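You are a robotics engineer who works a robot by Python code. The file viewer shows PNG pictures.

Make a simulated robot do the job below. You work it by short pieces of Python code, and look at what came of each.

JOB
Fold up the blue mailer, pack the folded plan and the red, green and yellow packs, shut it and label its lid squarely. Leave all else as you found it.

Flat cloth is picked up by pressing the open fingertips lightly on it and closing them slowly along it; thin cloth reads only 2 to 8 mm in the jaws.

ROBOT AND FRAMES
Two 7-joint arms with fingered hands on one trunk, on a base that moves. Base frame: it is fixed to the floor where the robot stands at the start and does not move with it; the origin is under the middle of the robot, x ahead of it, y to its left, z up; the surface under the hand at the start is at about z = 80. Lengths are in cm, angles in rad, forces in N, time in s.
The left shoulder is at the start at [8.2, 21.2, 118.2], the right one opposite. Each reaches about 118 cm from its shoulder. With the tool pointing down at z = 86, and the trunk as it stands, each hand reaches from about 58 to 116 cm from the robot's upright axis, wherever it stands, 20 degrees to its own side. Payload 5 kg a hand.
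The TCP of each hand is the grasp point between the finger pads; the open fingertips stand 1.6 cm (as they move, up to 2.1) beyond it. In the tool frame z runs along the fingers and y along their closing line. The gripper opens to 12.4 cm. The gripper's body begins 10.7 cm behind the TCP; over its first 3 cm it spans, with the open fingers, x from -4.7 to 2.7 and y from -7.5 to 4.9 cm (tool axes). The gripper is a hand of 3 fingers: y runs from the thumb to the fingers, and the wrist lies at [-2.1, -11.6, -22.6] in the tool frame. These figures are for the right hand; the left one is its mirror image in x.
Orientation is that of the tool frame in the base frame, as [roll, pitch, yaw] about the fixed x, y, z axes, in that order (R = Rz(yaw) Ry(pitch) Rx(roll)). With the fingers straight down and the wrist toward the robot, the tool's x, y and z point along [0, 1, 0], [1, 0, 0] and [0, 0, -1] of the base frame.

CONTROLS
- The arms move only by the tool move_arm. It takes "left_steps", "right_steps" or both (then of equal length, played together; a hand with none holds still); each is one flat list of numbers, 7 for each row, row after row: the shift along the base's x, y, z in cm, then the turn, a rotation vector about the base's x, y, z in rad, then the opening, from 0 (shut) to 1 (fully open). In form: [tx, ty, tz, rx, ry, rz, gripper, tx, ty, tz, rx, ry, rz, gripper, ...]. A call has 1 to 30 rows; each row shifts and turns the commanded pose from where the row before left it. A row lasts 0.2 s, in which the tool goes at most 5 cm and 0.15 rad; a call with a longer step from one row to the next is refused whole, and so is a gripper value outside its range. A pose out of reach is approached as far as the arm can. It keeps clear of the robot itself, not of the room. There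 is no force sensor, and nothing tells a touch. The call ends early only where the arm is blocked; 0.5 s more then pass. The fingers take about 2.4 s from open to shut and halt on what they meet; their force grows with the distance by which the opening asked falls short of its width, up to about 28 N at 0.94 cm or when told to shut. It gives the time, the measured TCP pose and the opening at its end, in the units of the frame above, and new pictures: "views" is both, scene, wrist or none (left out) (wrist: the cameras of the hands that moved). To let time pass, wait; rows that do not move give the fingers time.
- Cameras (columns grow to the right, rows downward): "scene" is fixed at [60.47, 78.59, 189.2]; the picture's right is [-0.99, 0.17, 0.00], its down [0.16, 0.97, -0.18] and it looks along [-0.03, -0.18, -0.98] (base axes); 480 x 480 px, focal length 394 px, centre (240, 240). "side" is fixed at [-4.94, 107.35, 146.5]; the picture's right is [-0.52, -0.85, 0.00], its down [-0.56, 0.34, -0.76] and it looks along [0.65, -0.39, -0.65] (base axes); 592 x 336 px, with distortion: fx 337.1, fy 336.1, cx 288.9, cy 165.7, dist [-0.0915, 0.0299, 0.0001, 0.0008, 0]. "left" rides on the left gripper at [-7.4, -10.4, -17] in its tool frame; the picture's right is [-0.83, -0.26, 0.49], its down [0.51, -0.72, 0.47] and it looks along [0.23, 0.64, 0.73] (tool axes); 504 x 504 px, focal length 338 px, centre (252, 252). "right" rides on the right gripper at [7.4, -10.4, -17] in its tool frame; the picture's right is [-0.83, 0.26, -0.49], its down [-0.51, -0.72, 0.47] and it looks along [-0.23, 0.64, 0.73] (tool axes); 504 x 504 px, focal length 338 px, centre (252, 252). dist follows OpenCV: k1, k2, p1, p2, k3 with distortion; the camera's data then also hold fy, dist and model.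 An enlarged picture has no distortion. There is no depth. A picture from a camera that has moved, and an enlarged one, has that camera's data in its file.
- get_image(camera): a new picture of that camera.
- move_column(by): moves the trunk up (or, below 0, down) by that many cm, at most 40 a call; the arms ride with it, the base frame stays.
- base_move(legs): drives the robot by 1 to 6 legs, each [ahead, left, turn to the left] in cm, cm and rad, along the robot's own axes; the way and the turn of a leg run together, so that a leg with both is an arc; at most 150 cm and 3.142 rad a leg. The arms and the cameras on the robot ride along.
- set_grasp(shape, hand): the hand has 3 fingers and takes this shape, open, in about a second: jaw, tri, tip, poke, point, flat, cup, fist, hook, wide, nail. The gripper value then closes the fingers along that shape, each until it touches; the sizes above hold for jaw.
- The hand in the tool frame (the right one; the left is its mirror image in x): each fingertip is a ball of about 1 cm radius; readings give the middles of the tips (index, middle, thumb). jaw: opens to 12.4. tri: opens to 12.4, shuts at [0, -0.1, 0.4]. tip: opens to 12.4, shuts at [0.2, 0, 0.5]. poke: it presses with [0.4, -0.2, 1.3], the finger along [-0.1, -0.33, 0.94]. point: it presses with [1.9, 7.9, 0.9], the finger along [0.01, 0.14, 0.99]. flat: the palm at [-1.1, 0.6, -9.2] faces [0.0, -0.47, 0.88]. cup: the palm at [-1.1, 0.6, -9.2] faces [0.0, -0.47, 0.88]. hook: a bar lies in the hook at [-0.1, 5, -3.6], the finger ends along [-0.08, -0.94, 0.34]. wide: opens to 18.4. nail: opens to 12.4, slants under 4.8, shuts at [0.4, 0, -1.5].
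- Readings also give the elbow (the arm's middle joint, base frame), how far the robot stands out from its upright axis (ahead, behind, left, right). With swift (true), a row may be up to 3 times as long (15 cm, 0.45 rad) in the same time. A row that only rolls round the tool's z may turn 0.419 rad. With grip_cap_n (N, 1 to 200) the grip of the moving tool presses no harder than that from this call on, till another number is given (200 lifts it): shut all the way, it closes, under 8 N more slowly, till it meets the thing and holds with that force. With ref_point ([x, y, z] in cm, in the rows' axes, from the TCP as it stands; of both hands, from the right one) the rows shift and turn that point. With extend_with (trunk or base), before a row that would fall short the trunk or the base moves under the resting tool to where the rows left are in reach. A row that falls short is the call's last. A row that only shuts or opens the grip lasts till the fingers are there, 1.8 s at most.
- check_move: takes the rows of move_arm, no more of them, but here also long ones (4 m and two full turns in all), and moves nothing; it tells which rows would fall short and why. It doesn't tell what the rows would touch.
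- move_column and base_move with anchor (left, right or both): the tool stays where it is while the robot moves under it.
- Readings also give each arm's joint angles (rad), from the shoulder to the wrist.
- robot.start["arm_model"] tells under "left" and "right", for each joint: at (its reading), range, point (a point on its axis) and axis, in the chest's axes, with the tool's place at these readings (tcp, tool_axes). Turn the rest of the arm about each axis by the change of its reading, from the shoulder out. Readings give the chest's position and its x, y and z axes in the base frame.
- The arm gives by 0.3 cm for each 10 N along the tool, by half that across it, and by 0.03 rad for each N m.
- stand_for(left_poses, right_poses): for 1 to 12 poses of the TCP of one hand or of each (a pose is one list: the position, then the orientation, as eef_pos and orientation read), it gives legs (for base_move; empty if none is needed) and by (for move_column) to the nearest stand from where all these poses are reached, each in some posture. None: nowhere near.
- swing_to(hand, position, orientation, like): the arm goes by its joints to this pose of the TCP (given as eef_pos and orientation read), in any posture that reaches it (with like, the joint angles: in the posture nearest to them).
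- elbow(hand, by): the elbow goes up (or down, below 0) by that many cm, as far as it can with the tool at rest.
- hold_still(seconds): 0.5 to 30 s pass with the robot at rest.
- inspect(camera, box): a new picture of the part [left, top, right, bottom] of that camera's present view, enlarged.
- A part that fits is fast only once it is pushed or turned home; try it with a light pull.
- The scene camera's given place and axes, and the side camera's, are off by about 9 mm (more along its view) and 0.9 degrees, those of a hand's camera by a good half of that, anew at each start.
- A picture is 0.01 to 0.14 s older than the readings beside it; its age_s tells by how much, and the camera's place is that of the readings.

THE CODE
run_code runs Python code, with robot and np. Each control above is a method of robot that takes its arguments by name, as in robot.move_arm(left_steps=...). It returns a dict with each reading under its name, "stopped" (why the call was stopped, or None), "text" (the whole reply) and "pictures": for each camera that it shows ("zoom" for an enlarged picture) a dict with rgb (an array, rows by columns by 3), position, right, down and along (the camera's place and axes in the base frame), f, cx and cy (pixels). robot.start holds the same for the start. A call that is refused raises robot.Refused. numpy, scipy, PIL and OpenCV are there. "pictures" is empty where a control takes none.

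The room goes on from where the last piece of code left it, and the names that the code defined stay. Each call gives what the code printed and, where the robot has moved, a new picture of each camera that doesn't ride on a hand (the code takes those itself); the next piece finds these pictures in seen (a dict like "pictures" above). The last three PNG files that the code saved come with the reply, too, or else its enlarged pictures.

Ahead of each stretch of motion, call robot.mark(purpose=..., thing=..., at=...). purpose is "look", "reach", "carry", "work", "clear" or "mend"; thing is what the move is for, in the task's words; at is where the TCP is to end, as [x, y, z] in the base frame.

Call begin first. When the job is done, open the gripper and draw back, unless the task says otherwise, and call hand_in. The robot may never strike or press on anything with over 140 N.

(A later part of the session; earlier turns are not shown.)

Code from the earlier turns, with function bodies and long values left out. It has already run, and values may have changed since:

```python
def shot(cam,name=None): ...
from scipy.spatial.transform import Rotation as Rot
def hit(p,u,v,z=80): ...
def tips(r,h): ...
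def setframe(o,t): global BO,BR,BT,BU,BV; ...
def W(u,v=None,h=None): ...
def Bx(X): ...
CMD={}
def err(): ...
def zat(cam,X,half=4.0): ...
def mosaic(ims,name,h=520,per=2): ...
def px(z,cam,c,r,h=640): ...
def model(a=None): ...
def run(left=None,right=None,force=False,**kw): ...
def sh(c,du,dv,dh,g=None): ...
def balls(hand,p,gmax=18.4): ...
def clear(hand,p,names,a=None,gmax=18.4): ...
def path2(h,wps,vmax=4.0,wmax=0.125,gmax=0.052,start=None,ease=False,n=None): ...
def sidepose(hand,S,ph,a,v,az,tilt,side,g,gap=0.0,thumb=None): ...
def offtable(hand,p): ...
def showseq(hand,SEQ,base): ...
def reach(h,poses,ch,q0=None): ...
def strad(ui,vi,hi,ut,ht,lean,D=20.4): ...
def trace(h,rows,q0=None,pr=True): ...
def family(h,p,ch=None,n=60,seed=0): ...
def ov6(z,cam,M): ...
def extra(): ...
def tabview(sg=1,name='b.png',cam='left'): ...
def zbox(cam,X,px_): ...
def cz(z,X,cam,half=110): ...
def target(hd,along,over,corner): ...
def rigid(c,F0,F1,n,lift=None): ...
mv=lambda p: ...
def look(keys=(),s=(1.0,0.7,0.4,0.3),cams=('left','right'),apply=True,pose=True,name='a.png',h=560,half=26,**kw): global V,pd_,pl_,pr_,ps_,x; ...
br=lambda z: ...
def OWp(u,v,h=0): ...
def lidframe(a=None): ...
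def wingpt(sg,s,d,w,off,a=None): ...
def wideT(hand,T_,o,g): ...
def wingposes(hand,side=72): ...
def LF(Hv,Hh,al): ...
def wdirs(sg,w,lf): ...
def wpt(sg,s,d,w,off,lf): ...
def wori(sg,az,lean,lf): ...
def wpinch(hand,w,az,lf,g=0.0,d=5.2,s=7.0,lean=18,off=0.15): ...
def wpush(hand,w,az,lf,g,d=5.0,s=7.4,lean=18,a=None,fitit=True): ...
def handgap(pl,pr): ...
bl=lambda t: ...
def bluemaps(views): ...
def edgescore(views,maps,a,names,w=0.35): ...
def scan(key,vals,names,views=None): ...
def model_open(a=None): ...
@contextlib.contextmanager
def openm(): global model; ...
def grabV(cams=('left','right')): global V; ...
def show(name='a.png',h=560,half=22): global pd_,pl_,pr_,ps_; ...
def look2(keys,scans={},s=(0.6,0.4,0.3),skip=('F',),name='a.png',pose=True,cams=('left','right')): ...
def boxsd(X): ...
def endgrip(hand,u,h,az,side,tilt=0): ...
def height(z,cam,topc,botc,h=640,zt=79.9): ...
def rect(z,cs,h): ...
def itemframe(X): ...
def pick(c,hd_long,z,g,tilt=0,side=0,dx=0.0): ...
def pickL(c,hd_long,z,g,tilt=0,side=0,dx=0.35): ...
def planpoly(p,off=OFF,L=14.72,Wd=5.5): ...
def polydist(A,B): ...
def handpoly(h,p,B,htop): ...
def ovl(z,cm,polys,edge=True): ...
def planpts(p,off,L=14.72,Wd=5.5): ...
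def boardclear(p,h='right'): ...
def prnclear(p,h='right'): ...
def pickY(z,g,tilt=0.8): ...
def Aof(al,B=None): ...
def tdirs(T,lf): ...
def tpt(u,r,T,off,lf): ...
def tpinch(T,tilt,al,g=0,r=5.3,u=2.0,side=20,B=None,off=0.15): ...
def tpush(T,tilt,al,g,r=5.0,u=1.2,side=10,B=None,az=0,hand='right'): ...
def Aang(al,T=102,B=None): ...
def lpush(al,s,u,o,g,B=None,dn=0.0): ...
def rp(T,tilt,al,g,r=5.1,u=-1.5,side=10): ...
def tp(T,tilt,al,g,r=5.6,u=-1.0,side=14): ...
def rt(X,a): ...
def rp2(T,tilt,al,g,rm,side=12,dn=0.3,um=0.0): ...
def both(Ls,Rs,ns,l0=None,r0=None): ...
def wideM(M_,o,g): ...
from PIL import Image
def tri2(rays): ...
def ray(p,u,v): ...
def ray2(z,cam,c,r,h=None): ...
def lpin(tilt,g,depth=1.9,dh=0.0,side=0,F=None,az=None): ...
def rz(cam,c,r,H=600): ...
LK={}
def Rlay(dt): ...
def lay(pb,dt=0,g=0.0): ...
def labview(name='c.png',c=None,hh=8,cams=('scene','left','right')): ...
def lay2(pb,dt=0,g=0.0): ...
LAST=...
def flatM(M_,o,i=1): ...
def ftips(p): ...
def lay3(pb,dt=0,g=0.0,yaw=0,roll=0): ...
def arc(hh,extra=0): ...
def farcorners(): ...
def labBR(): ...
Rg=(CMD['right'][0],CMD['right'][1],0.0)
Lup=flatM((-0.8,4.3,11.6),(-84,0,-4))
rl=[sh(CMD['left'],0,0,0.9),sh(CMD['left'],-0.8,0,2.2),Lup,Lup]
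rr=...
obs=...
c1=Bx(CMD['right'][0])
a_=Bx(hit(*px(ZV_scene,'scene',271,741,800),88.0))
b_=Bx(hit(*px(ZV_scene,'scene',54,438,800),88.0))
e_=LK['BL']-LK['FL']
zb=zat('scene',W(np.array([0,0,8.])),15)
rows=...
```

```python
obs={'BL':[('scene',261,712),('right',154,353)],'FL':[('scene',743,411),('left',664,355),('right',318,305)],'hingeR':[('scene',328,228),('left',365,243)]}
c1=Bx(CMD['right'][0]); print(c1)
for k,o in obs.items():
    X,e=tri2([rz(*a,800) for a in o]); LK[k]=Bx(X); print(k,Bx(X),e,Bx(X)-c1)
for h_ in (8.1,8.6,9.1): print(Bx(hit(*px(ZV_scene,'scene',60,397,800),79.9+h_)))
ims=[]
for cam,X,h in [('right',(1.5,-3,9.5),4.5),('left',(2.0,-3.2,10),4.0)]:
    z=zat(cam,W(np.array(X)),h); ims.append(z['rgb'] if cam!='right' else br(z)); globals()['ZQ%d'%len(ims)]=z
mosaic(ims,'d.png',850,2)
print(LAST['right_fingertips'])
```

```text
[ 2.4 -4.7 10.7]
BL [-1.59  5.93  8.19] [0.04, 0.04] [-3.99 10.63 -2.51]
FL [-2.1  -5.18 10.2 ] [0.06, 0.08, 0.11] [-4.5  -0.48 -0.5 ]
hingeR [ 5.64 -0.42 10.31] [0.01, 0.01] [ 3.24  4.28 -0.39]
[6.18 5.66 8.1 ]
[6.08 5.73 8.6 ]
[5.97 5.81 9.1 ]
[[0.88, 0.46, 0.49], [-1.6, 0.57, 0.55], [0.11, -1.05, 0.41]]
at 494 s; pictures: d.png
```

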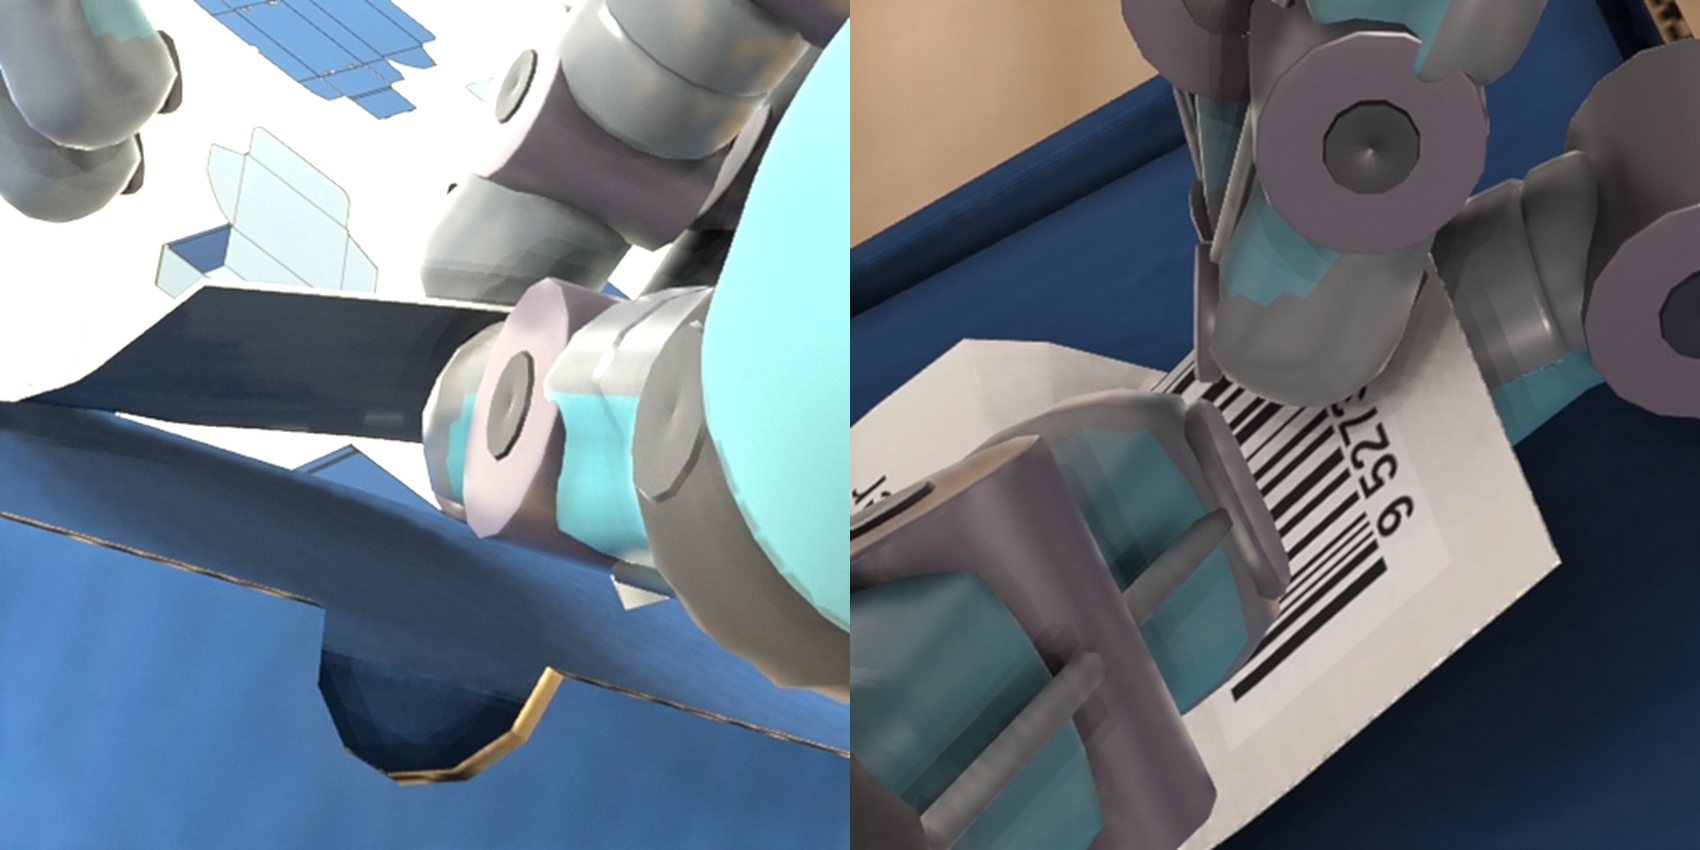

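```python
R0=CMD['right']
rows=[sh(R0,0,0.1,0.35,0.03),sh(R0,0,0.25,0.7,0.06),sh(R0,0,0.25,0.7,0.1)]
run(right=rows,grip_cap_n=200)
print(err(),LAST['right_finger_gap'],[Bx(t) for t in tips(LAST,'right')],labBR())
labview('b.png',(2,0,9),8)
```

```text
l meas-cmd B [-0.24  0.07 -0.1 ] rot [-0.11  0.42  0.34]
r meas-cmd B [-0.32  0.08  0.18] rot [-0.13  0.16 -0.  ]
None 2.5 [array([ 1.65, -3.03, 13.22]), array([ 4.06, -3.44, 12.93]), array([ 1.56, -5.02,  9.29])] (5.56, 5.58)
at 497 s; pictures: scene, side, b.png
```

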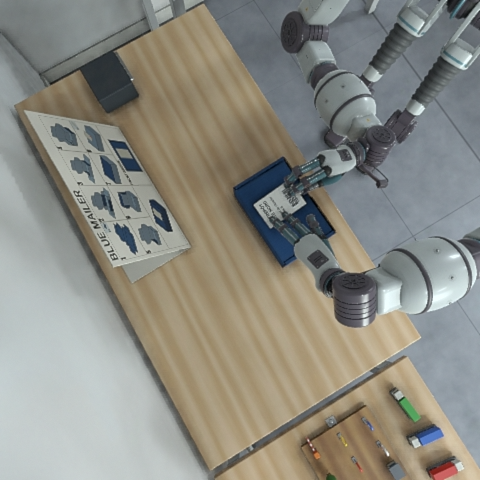

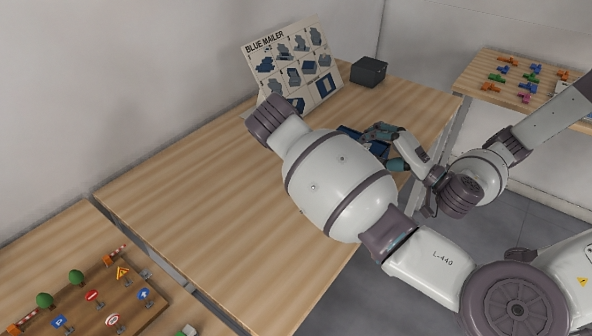

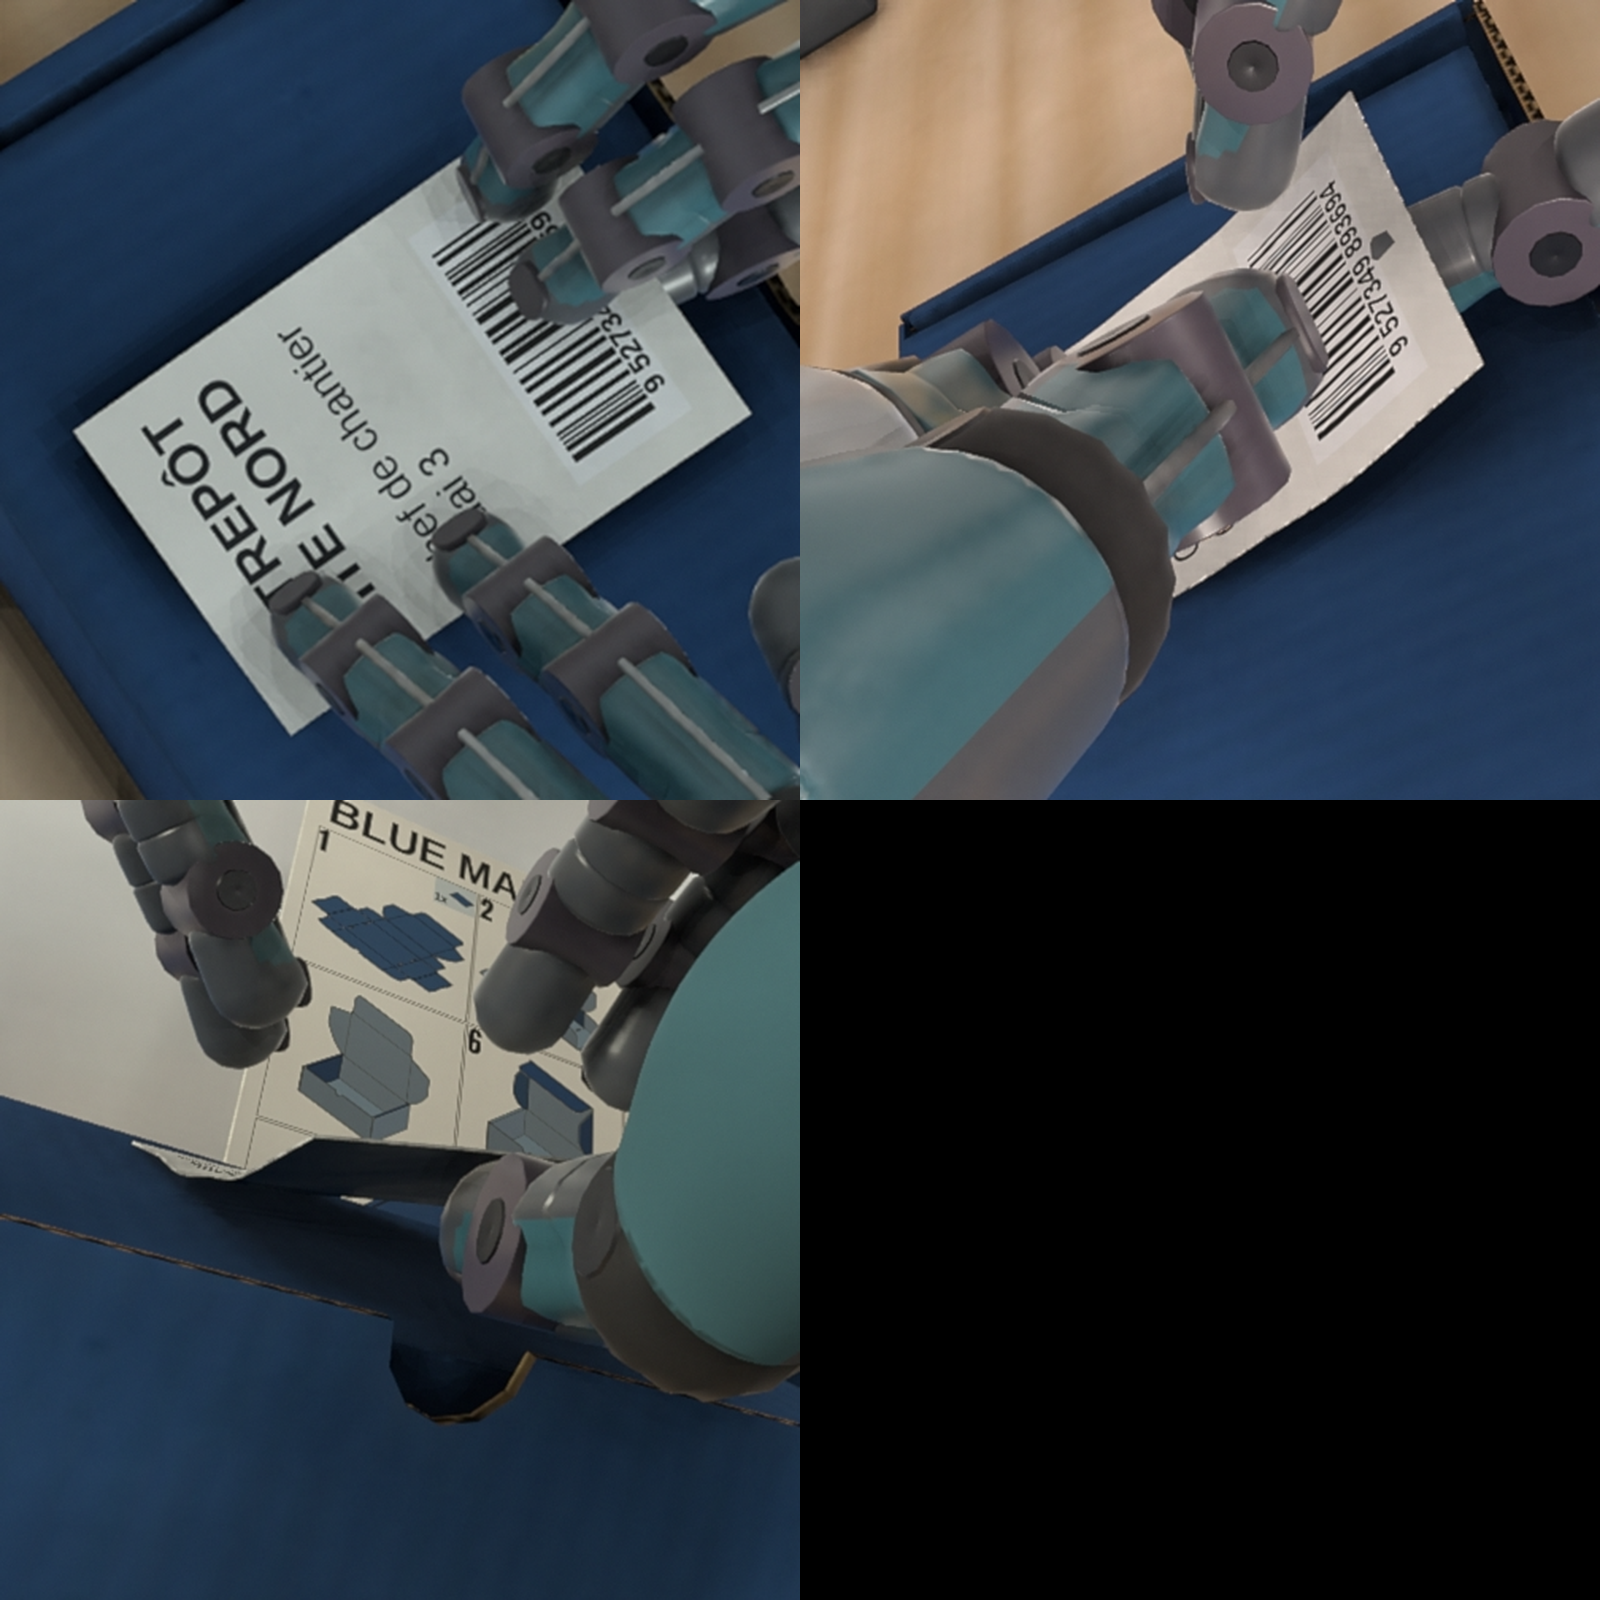

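```python
import inspect as _i
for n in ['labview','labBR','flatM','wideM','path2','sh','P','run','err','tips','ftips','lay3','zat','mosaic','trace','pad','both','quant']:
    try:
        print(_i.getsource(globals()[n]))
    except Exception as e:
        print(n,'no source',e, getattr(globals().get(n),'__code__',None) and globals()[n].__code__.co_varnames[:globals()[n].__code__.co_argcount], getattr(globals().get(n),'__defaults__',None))
labview('v0',(2,0,8.3),9)
print(labBR())
print(err())
```

```text
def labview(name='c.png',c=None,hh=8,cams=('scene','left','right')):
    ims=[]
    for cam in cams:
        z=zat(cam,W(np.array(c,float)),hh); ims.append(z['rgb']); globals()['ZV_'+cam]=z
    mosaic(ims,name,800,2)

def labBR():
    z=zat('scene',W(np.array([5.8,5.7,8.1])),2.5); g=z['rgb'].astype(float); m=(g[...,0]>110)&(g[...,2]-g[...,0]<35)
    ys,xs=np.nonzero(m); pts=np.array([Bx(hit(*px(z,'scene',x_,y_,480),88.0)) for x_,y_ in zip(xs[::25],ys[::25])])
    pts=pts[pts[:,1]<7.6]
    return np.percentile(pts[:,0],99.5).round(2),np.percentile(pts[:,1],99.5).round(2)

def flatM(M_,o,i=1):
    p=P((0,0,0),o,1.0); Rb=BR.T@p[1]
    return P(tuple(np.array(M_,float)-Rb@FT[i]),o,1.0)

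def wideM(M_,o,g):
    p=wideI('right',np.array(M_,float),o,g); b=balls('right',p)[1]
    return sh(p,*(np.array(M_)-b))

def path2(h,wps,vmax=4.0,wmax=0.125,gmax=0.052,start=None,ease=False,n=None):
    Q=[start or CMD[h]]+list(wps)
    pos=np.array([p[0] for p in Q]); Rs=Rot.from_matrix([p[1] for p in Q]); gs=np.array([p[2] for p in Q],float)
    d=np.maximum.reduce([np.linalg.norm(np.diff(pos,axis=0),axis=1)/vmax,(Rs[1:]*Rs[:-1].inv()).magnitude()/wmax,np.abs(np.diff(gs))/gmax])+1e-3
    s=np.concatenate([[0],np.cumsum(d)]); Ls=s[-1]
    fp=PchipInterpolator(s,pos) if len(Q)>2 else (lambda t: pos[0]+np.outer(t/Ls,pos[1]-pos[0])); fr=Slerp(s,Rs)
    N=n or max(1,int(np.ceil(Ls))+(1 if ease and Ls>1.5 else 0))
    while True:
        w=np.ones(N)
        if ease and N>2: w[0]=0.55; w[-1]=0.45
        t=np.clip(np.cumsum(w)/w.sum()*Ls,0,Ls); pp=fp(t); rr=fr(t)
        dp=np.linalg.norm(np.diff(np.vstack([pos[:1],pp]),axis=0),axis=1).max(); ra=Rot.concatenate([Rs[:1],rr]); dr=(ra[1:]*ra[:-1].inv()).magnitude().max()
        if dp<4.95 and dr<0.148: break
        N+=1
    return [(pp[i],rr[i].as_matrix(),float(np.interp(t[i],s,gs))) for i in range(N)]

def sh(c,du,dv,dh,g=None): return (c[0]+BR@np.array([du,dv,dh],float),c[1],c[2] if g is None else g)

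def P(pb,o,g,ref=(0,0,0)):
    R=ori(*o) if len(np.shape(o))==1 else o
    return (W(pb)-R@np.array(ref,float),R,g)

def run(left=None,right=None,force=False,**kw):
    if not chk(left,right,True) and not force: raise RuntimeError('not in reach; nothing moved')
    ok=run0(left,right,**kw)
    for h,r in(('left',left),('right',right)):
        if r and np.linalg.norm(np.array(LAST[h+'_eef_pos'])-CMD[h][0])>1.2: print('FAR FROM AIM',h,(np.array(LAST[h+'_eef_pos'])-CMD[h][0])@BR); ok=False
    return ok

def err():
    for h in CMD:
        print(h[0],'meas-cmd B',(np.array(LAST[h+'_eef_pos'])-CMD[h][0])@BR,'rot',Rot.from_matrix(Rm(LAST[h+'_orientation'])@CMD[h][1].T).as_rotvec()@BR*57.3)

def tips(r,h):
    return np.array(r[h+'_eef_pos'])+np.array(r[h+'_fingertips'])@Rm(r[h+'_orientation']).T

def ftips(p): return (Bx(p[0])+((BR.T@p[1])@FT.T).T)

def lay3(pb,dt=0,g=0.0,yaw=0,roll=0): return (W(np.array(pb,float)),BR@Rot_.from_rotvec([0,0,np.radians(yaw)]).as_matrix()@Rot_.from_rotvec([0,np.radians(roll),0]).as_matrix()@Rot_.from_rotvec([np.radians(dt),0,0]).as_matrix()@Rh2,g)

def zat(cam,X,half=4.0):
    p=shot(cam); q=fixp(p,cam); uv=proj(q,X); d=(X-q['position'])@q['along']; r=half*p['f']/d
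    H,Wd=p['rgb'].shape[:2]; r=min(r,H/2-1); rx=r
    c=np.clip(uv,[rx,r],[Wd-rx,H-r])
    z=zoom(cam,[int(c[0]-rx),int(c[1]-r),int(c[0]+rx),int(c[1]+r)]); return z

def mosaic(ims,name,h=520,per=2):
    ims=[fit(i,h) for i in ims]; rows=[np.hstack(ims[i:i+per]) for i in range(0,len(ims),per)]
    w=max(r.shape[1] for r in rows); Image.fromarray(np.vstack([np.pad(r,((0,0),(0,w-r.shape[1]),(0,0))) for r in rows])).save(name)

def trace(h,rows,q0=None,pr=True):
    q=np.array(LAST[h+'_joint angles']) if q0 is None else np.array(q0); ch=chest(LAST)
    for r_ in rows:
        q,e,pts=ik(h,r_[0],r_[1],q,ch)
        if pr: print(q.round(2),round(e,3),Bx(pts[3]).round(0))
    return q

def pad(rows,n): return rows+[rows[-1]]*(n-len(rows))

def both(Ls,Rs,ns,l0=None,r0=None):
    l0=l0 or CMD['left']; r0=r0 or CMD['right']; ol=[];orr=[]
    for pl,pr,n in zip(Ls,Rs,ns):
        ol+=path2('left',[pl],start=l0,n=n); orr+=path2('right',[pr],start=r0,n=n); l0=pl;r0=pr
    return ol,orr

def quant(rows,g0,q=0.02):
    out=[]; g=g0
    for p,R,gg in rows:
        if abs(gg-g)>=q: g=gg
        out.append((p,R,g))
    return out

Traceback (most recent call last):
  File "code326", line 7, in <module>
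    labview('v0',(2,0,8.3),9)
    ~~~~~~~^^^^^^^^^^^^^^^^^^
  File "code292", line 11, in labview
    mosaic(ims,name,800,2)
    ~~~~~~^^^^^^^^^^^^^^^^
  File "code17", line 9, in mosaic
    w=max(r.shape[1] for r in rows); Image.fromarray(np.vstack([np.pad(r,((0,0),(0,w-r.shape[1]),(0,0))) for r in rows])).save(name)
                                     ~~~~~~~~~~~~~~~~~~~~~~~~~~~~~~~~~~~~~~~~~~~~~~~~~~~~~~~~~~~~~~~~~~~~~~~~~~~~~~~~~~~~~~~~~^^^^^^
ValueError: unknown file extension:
at 497 s; pictures: 4261_zoom.png, 4263_zoom.png, 4265_zoom.png
```

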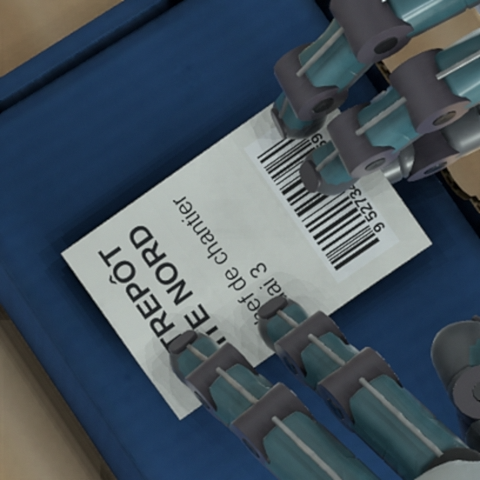

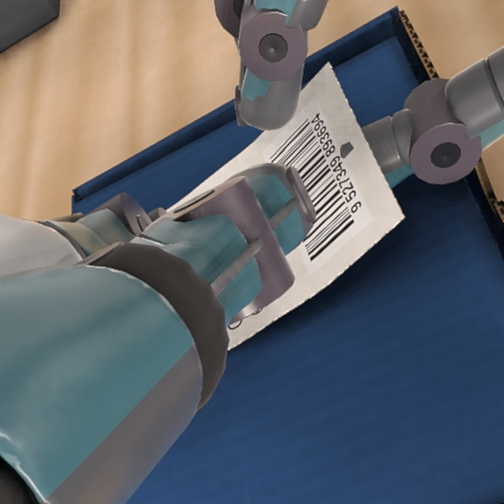

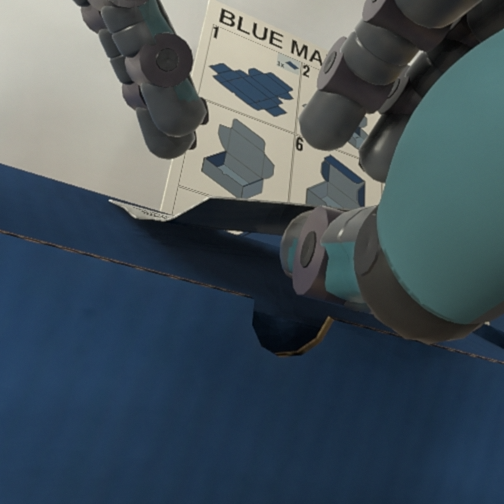

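```python
labview('v0.png',(2,0,8.3),9)
print(labBR())
err()
print(tips(LAST,'right').shape, [Bx(t).round(2) for t in tips(LAST,'right')],[Bx(t).round(2) for t in tips(LAST,'left')])
a=shot('side'); b=shot('scene'); c=shot('right'); d=shot('left')
mosaic([a['rgb'],b['rgb'],c['rgb'],d['rgb']],'v1.png',600,2)
z=zat('side',W(np.array([2,0,8.])),12); mosaic([br(z) if False else z['rgb']],'v2.png',900,1)
```

```text
(5.57, 5.79)
l meas-cmd B [-0.24  0.07 -0.1 ] rot [-0.11  0.42  0.34]
r meas-cmd B [-0.32  0.08  0.18] rot [-0.13  0.16 -0.  ]
(3, 3) [array([ 1.65, -3.03, 13.22]), array([ 4.06, -3.44, 12.93]), array([ 1.56, -5.02,  9.29])] [array([-1.88,  1.26, 12.21]), array([-1.08,  4.54, 11.32]), array([-6.41, -2.68, 15.41])]
at 497 s; pictures: v0.png, v1.png, v2.png
```

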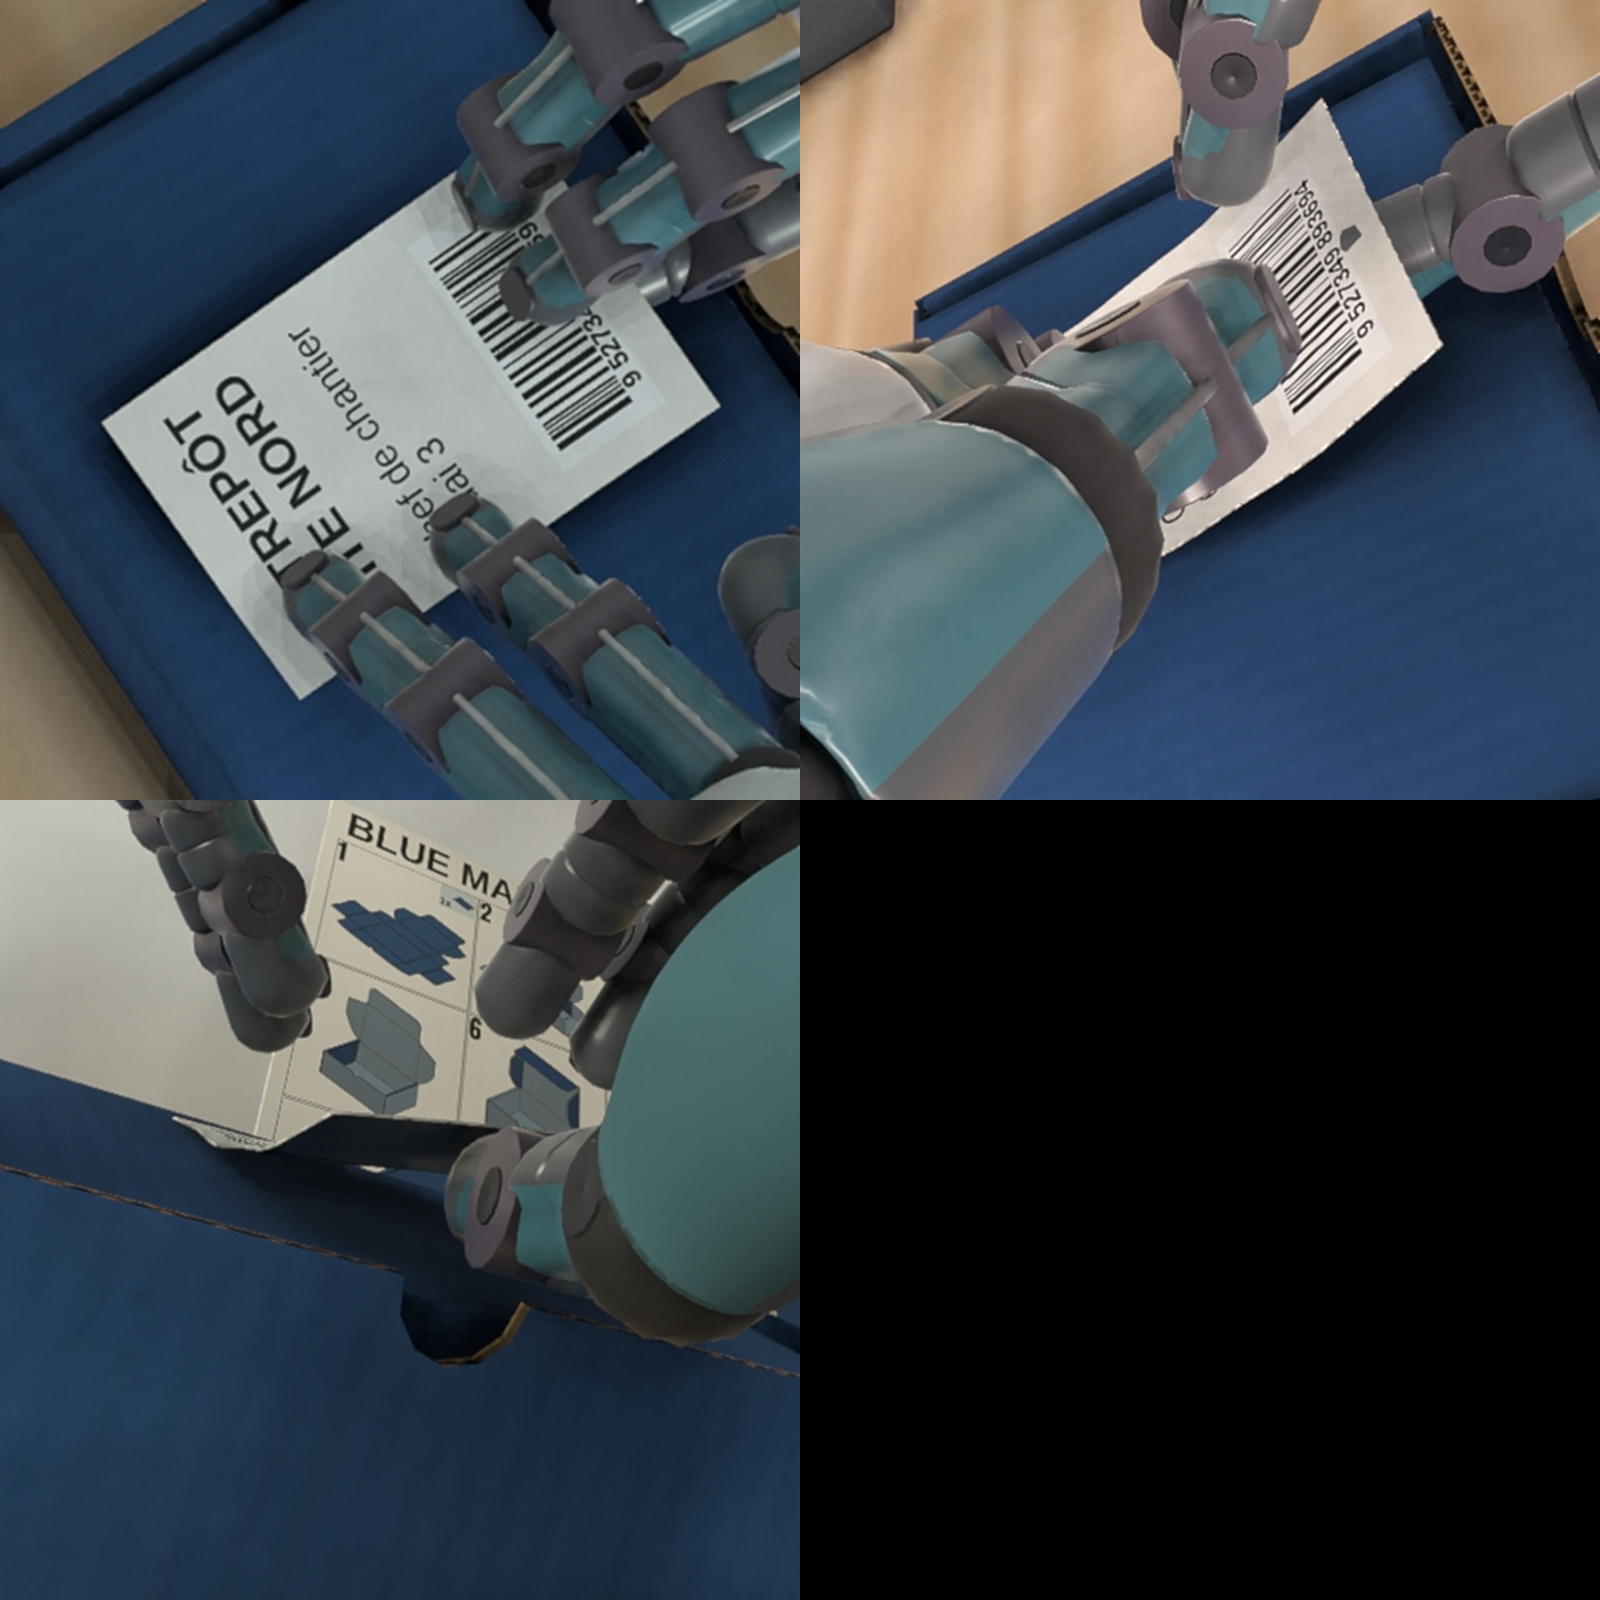

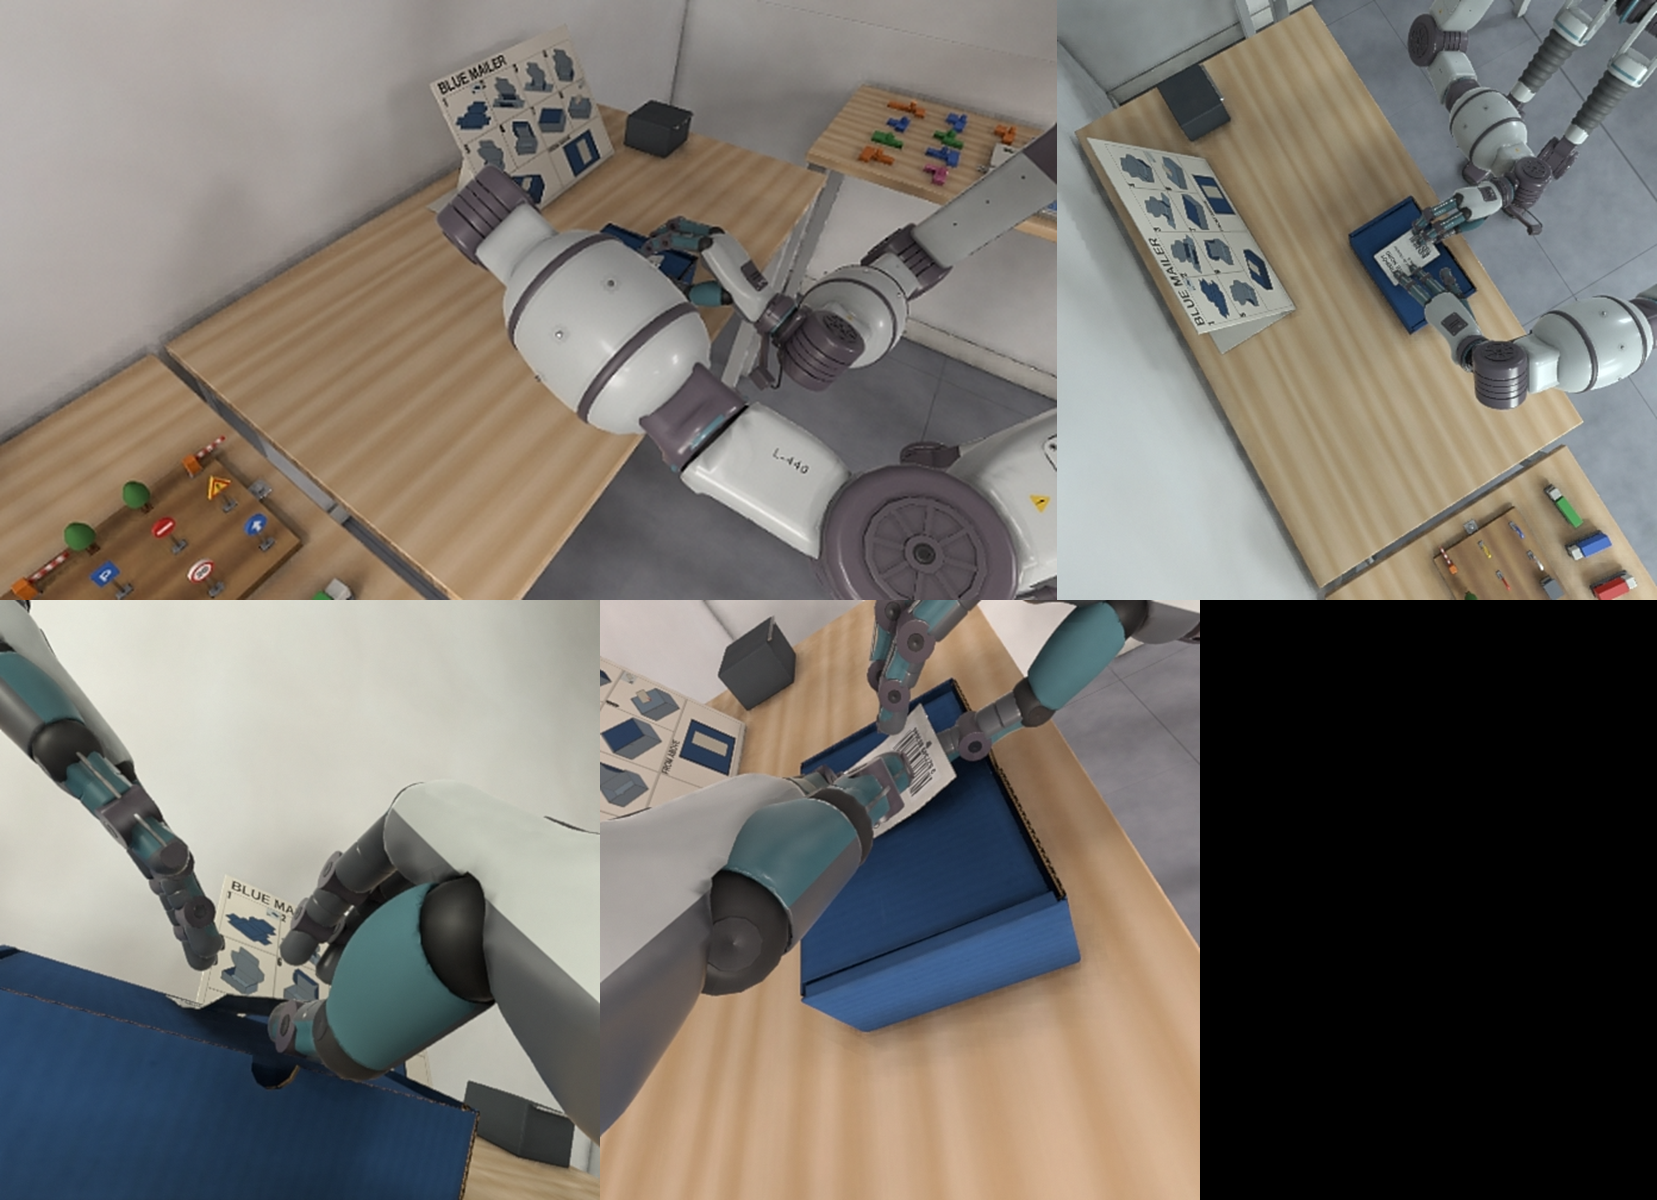

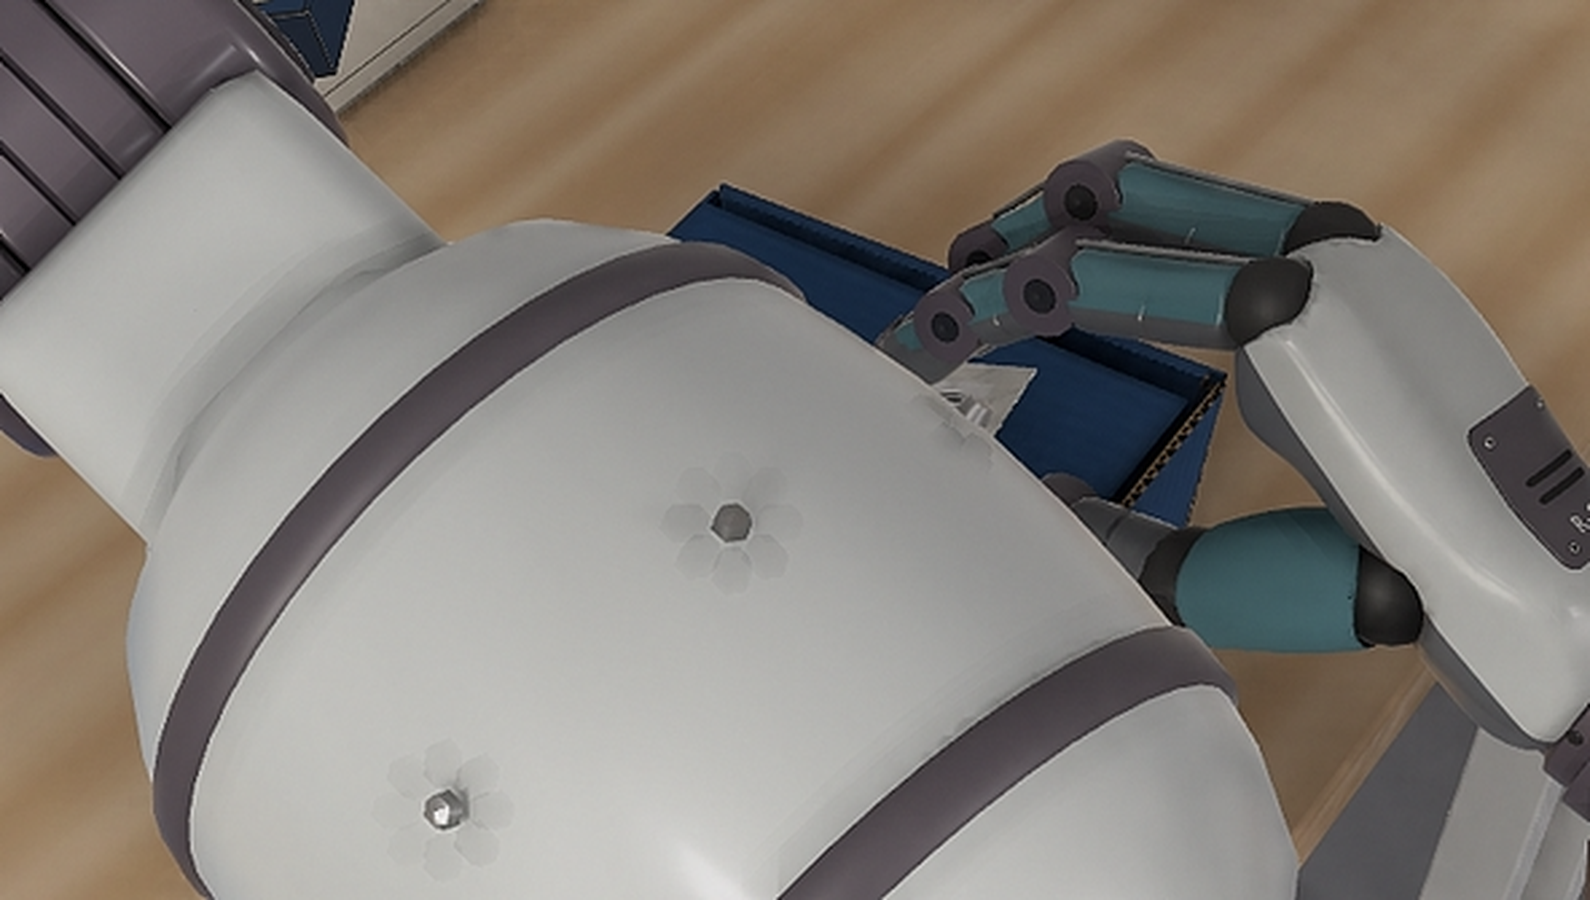

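```python
print('FL',tri2([rz('scene',720,406,800),rz('left',643,345,800),rz('right',335,313,800)]))
print('FL',tri2([rz('scene',720,406,800),rz('left',643,345,800)]))
print('BL',tri2([rz('scene',301,699,800),rz('right',175,318,800)]))
for nm,(c_,r_) in dict(BL=(301,699),BR=(101,423),FL=(720,406)).items():
    print(nm,[Bx(hit(*px(ZV_scene,'scene',c_,r_,800),79.9+h_)).round(2) for h_ in (8.05,9,10)])
print('FR left',[Bx(hit(*px(ZV_left,'left',522,99,800),79.9+h_)).round(2) for h_ in (10,11,11.5,12)])
```

```text
FL (array([41.49, 57.41, 89.76]), [0.04, 0.07, 0.05])
FL (array([41.49, 57.47, 89.89]), [0.0, 0.0])
BL (array([51.59, 61.96, 88.09]), [0.03, 0.03])
BL [array([-2.26,  5.64,  8.05]), array([-2.38,  5.79,  9.  ]), array([-2.5 ,  5.95, 10.  ])]
BR [array([5.45, 5.85, 8.05]), array([5.26, 5.99, 9.  ]), array([ 5.06,  6.14, 10.  ])]
FL [array([-1.92, -5.92,  8.05]), array([-2.04, -5.67,  9.  ]), array([-2.16, -5.4 , 10.  ])]
FR left [array([ 7.79, -5.01, 10.  ]), array([ 5.95, -5.06, 11.  ]), array([ 5.03, -5.08, 11.5 ]), array([ 4.11, -5.11, 12.  ])]
at 497 s; pictures: none, as the robot has not moved
```

```python
def turnR(c,C,roll=0,yaw=0,pitch=0,d=(0,0,0),g=None):
    Rb=Rot.from_rotvec([0,0,np.radians(yaw)]).as_matrix()@Rot.from_rotvec([0,np.radians(roll),0]).as_matrix()@Rot.from_rotvec([np.radians(pitch),0,0]).as_matrix()
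    C=np.array(C,float); pb=C+Rb@(Bx(c[0])-C)+np.array(d,float)
    return (W(pb),BR@Rb@BR.T@c[1],c[2] if g is None else g)
c0=CMD['right']
p1=turnR(c0,(1.5,-4.7,10.3),roll=10,yaw=-3.2,d=(0.35,-0.05,0.05))
print(Bx(c0[0]),Bx(p1[0]))
print(balls('right',c0),balls('right',p1))
print(BR.T@c0[1]); print(BR.T@p1[1])
print(offtable('right',c0) if offtable.__code__.co_argcount>=2 else '', offtable('right',p1) if offtable.__code__.co_argcount>=2 else '')
trace('right',[p1]); print(LAST['right_joint angles'])
```

```text
[ 2.4  -4.45 11.4 ] [ 2.94 -4.56 11.28]
[[ 1.96 -3.25 13.08]
 [ 4.36 -3.58 12.74]
 [ 2.05 -4.82  9.43]] [[ 2.86 -3.35 13.01]
 [ 5.15 -3.81 12.26]
 [ 2.23 -4.89  9.4 ]]
[[-0.98  0.19  0.07]
 [ 0.14  0.37  0.92]
 [ 0.15  0.91 -0.39]]
[[-0.93  0.37  0.05]
 [ 0.19  0.35  0.91]
 [ 0.32  0.86 -0.4 ]]
(8.41, 'tdist') (8.38, 'tdist')
[ 0.79  0.21 -1.03  1.9  -1.38 -1.58  1.59] 0.0 [ 42. -39.  -0.]
[0.817, 0.25, -1.061, 1.92, -1.356, -1.525, 1.447]
at 497 s; pictures: none, as the robot has not moved
```

```python
print(list(model().keys()))
p1=turnR(c0,(1.5,-4.7,10.3),roll=10,yaw=-3.2,d=(0.35,-0.05,0.15))
nm=[k for k in model().keys() if k in('lid','front')]
print(clear('right',c0,nm),clear('right',p1,nm),handgap(CMD['left'],p1))
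robot.mark(purpose='carry',thing='label: level and square it over the lid',at=[float(v) for v in p1[0]])
ok=run(right=path2('right',[p1],n=4,ease=True)); err()
print([Bx(t).round(2) for t in tips(LAST,'right')])
labview('v0.png',(2,0,8.3),9); print(labBR())
```

```text
['base', 'F', 'B', 'L', 'T', 'FEl', 'BEl', 'Wl', 'Sl', 'S1l', 'S2l', 'slotl-1', 'slotl1', 'FEr', 'BEr', 'Wr', 'Sr', 'S1r', 'S2r', 'slotr-1', 'slotr1']
{} {} (5.9, 'imid', 'idist')
l meas-cmd B [-0.24  0.08 -0.1 ] rot [-0.11  0.42  0.34]
r meas-cmd B [-0.25  0.01  0.12] rot [ 0.01 -0.01  0.19]
[array([ 2.62, -3.21, 13.19]), array([ 4.92, -3.74, 12.49]), array([ 1.89, -5.02,  9.49])]
(5.88, 5.64)
at 498 s; pictures: scene, side, v0.png
```

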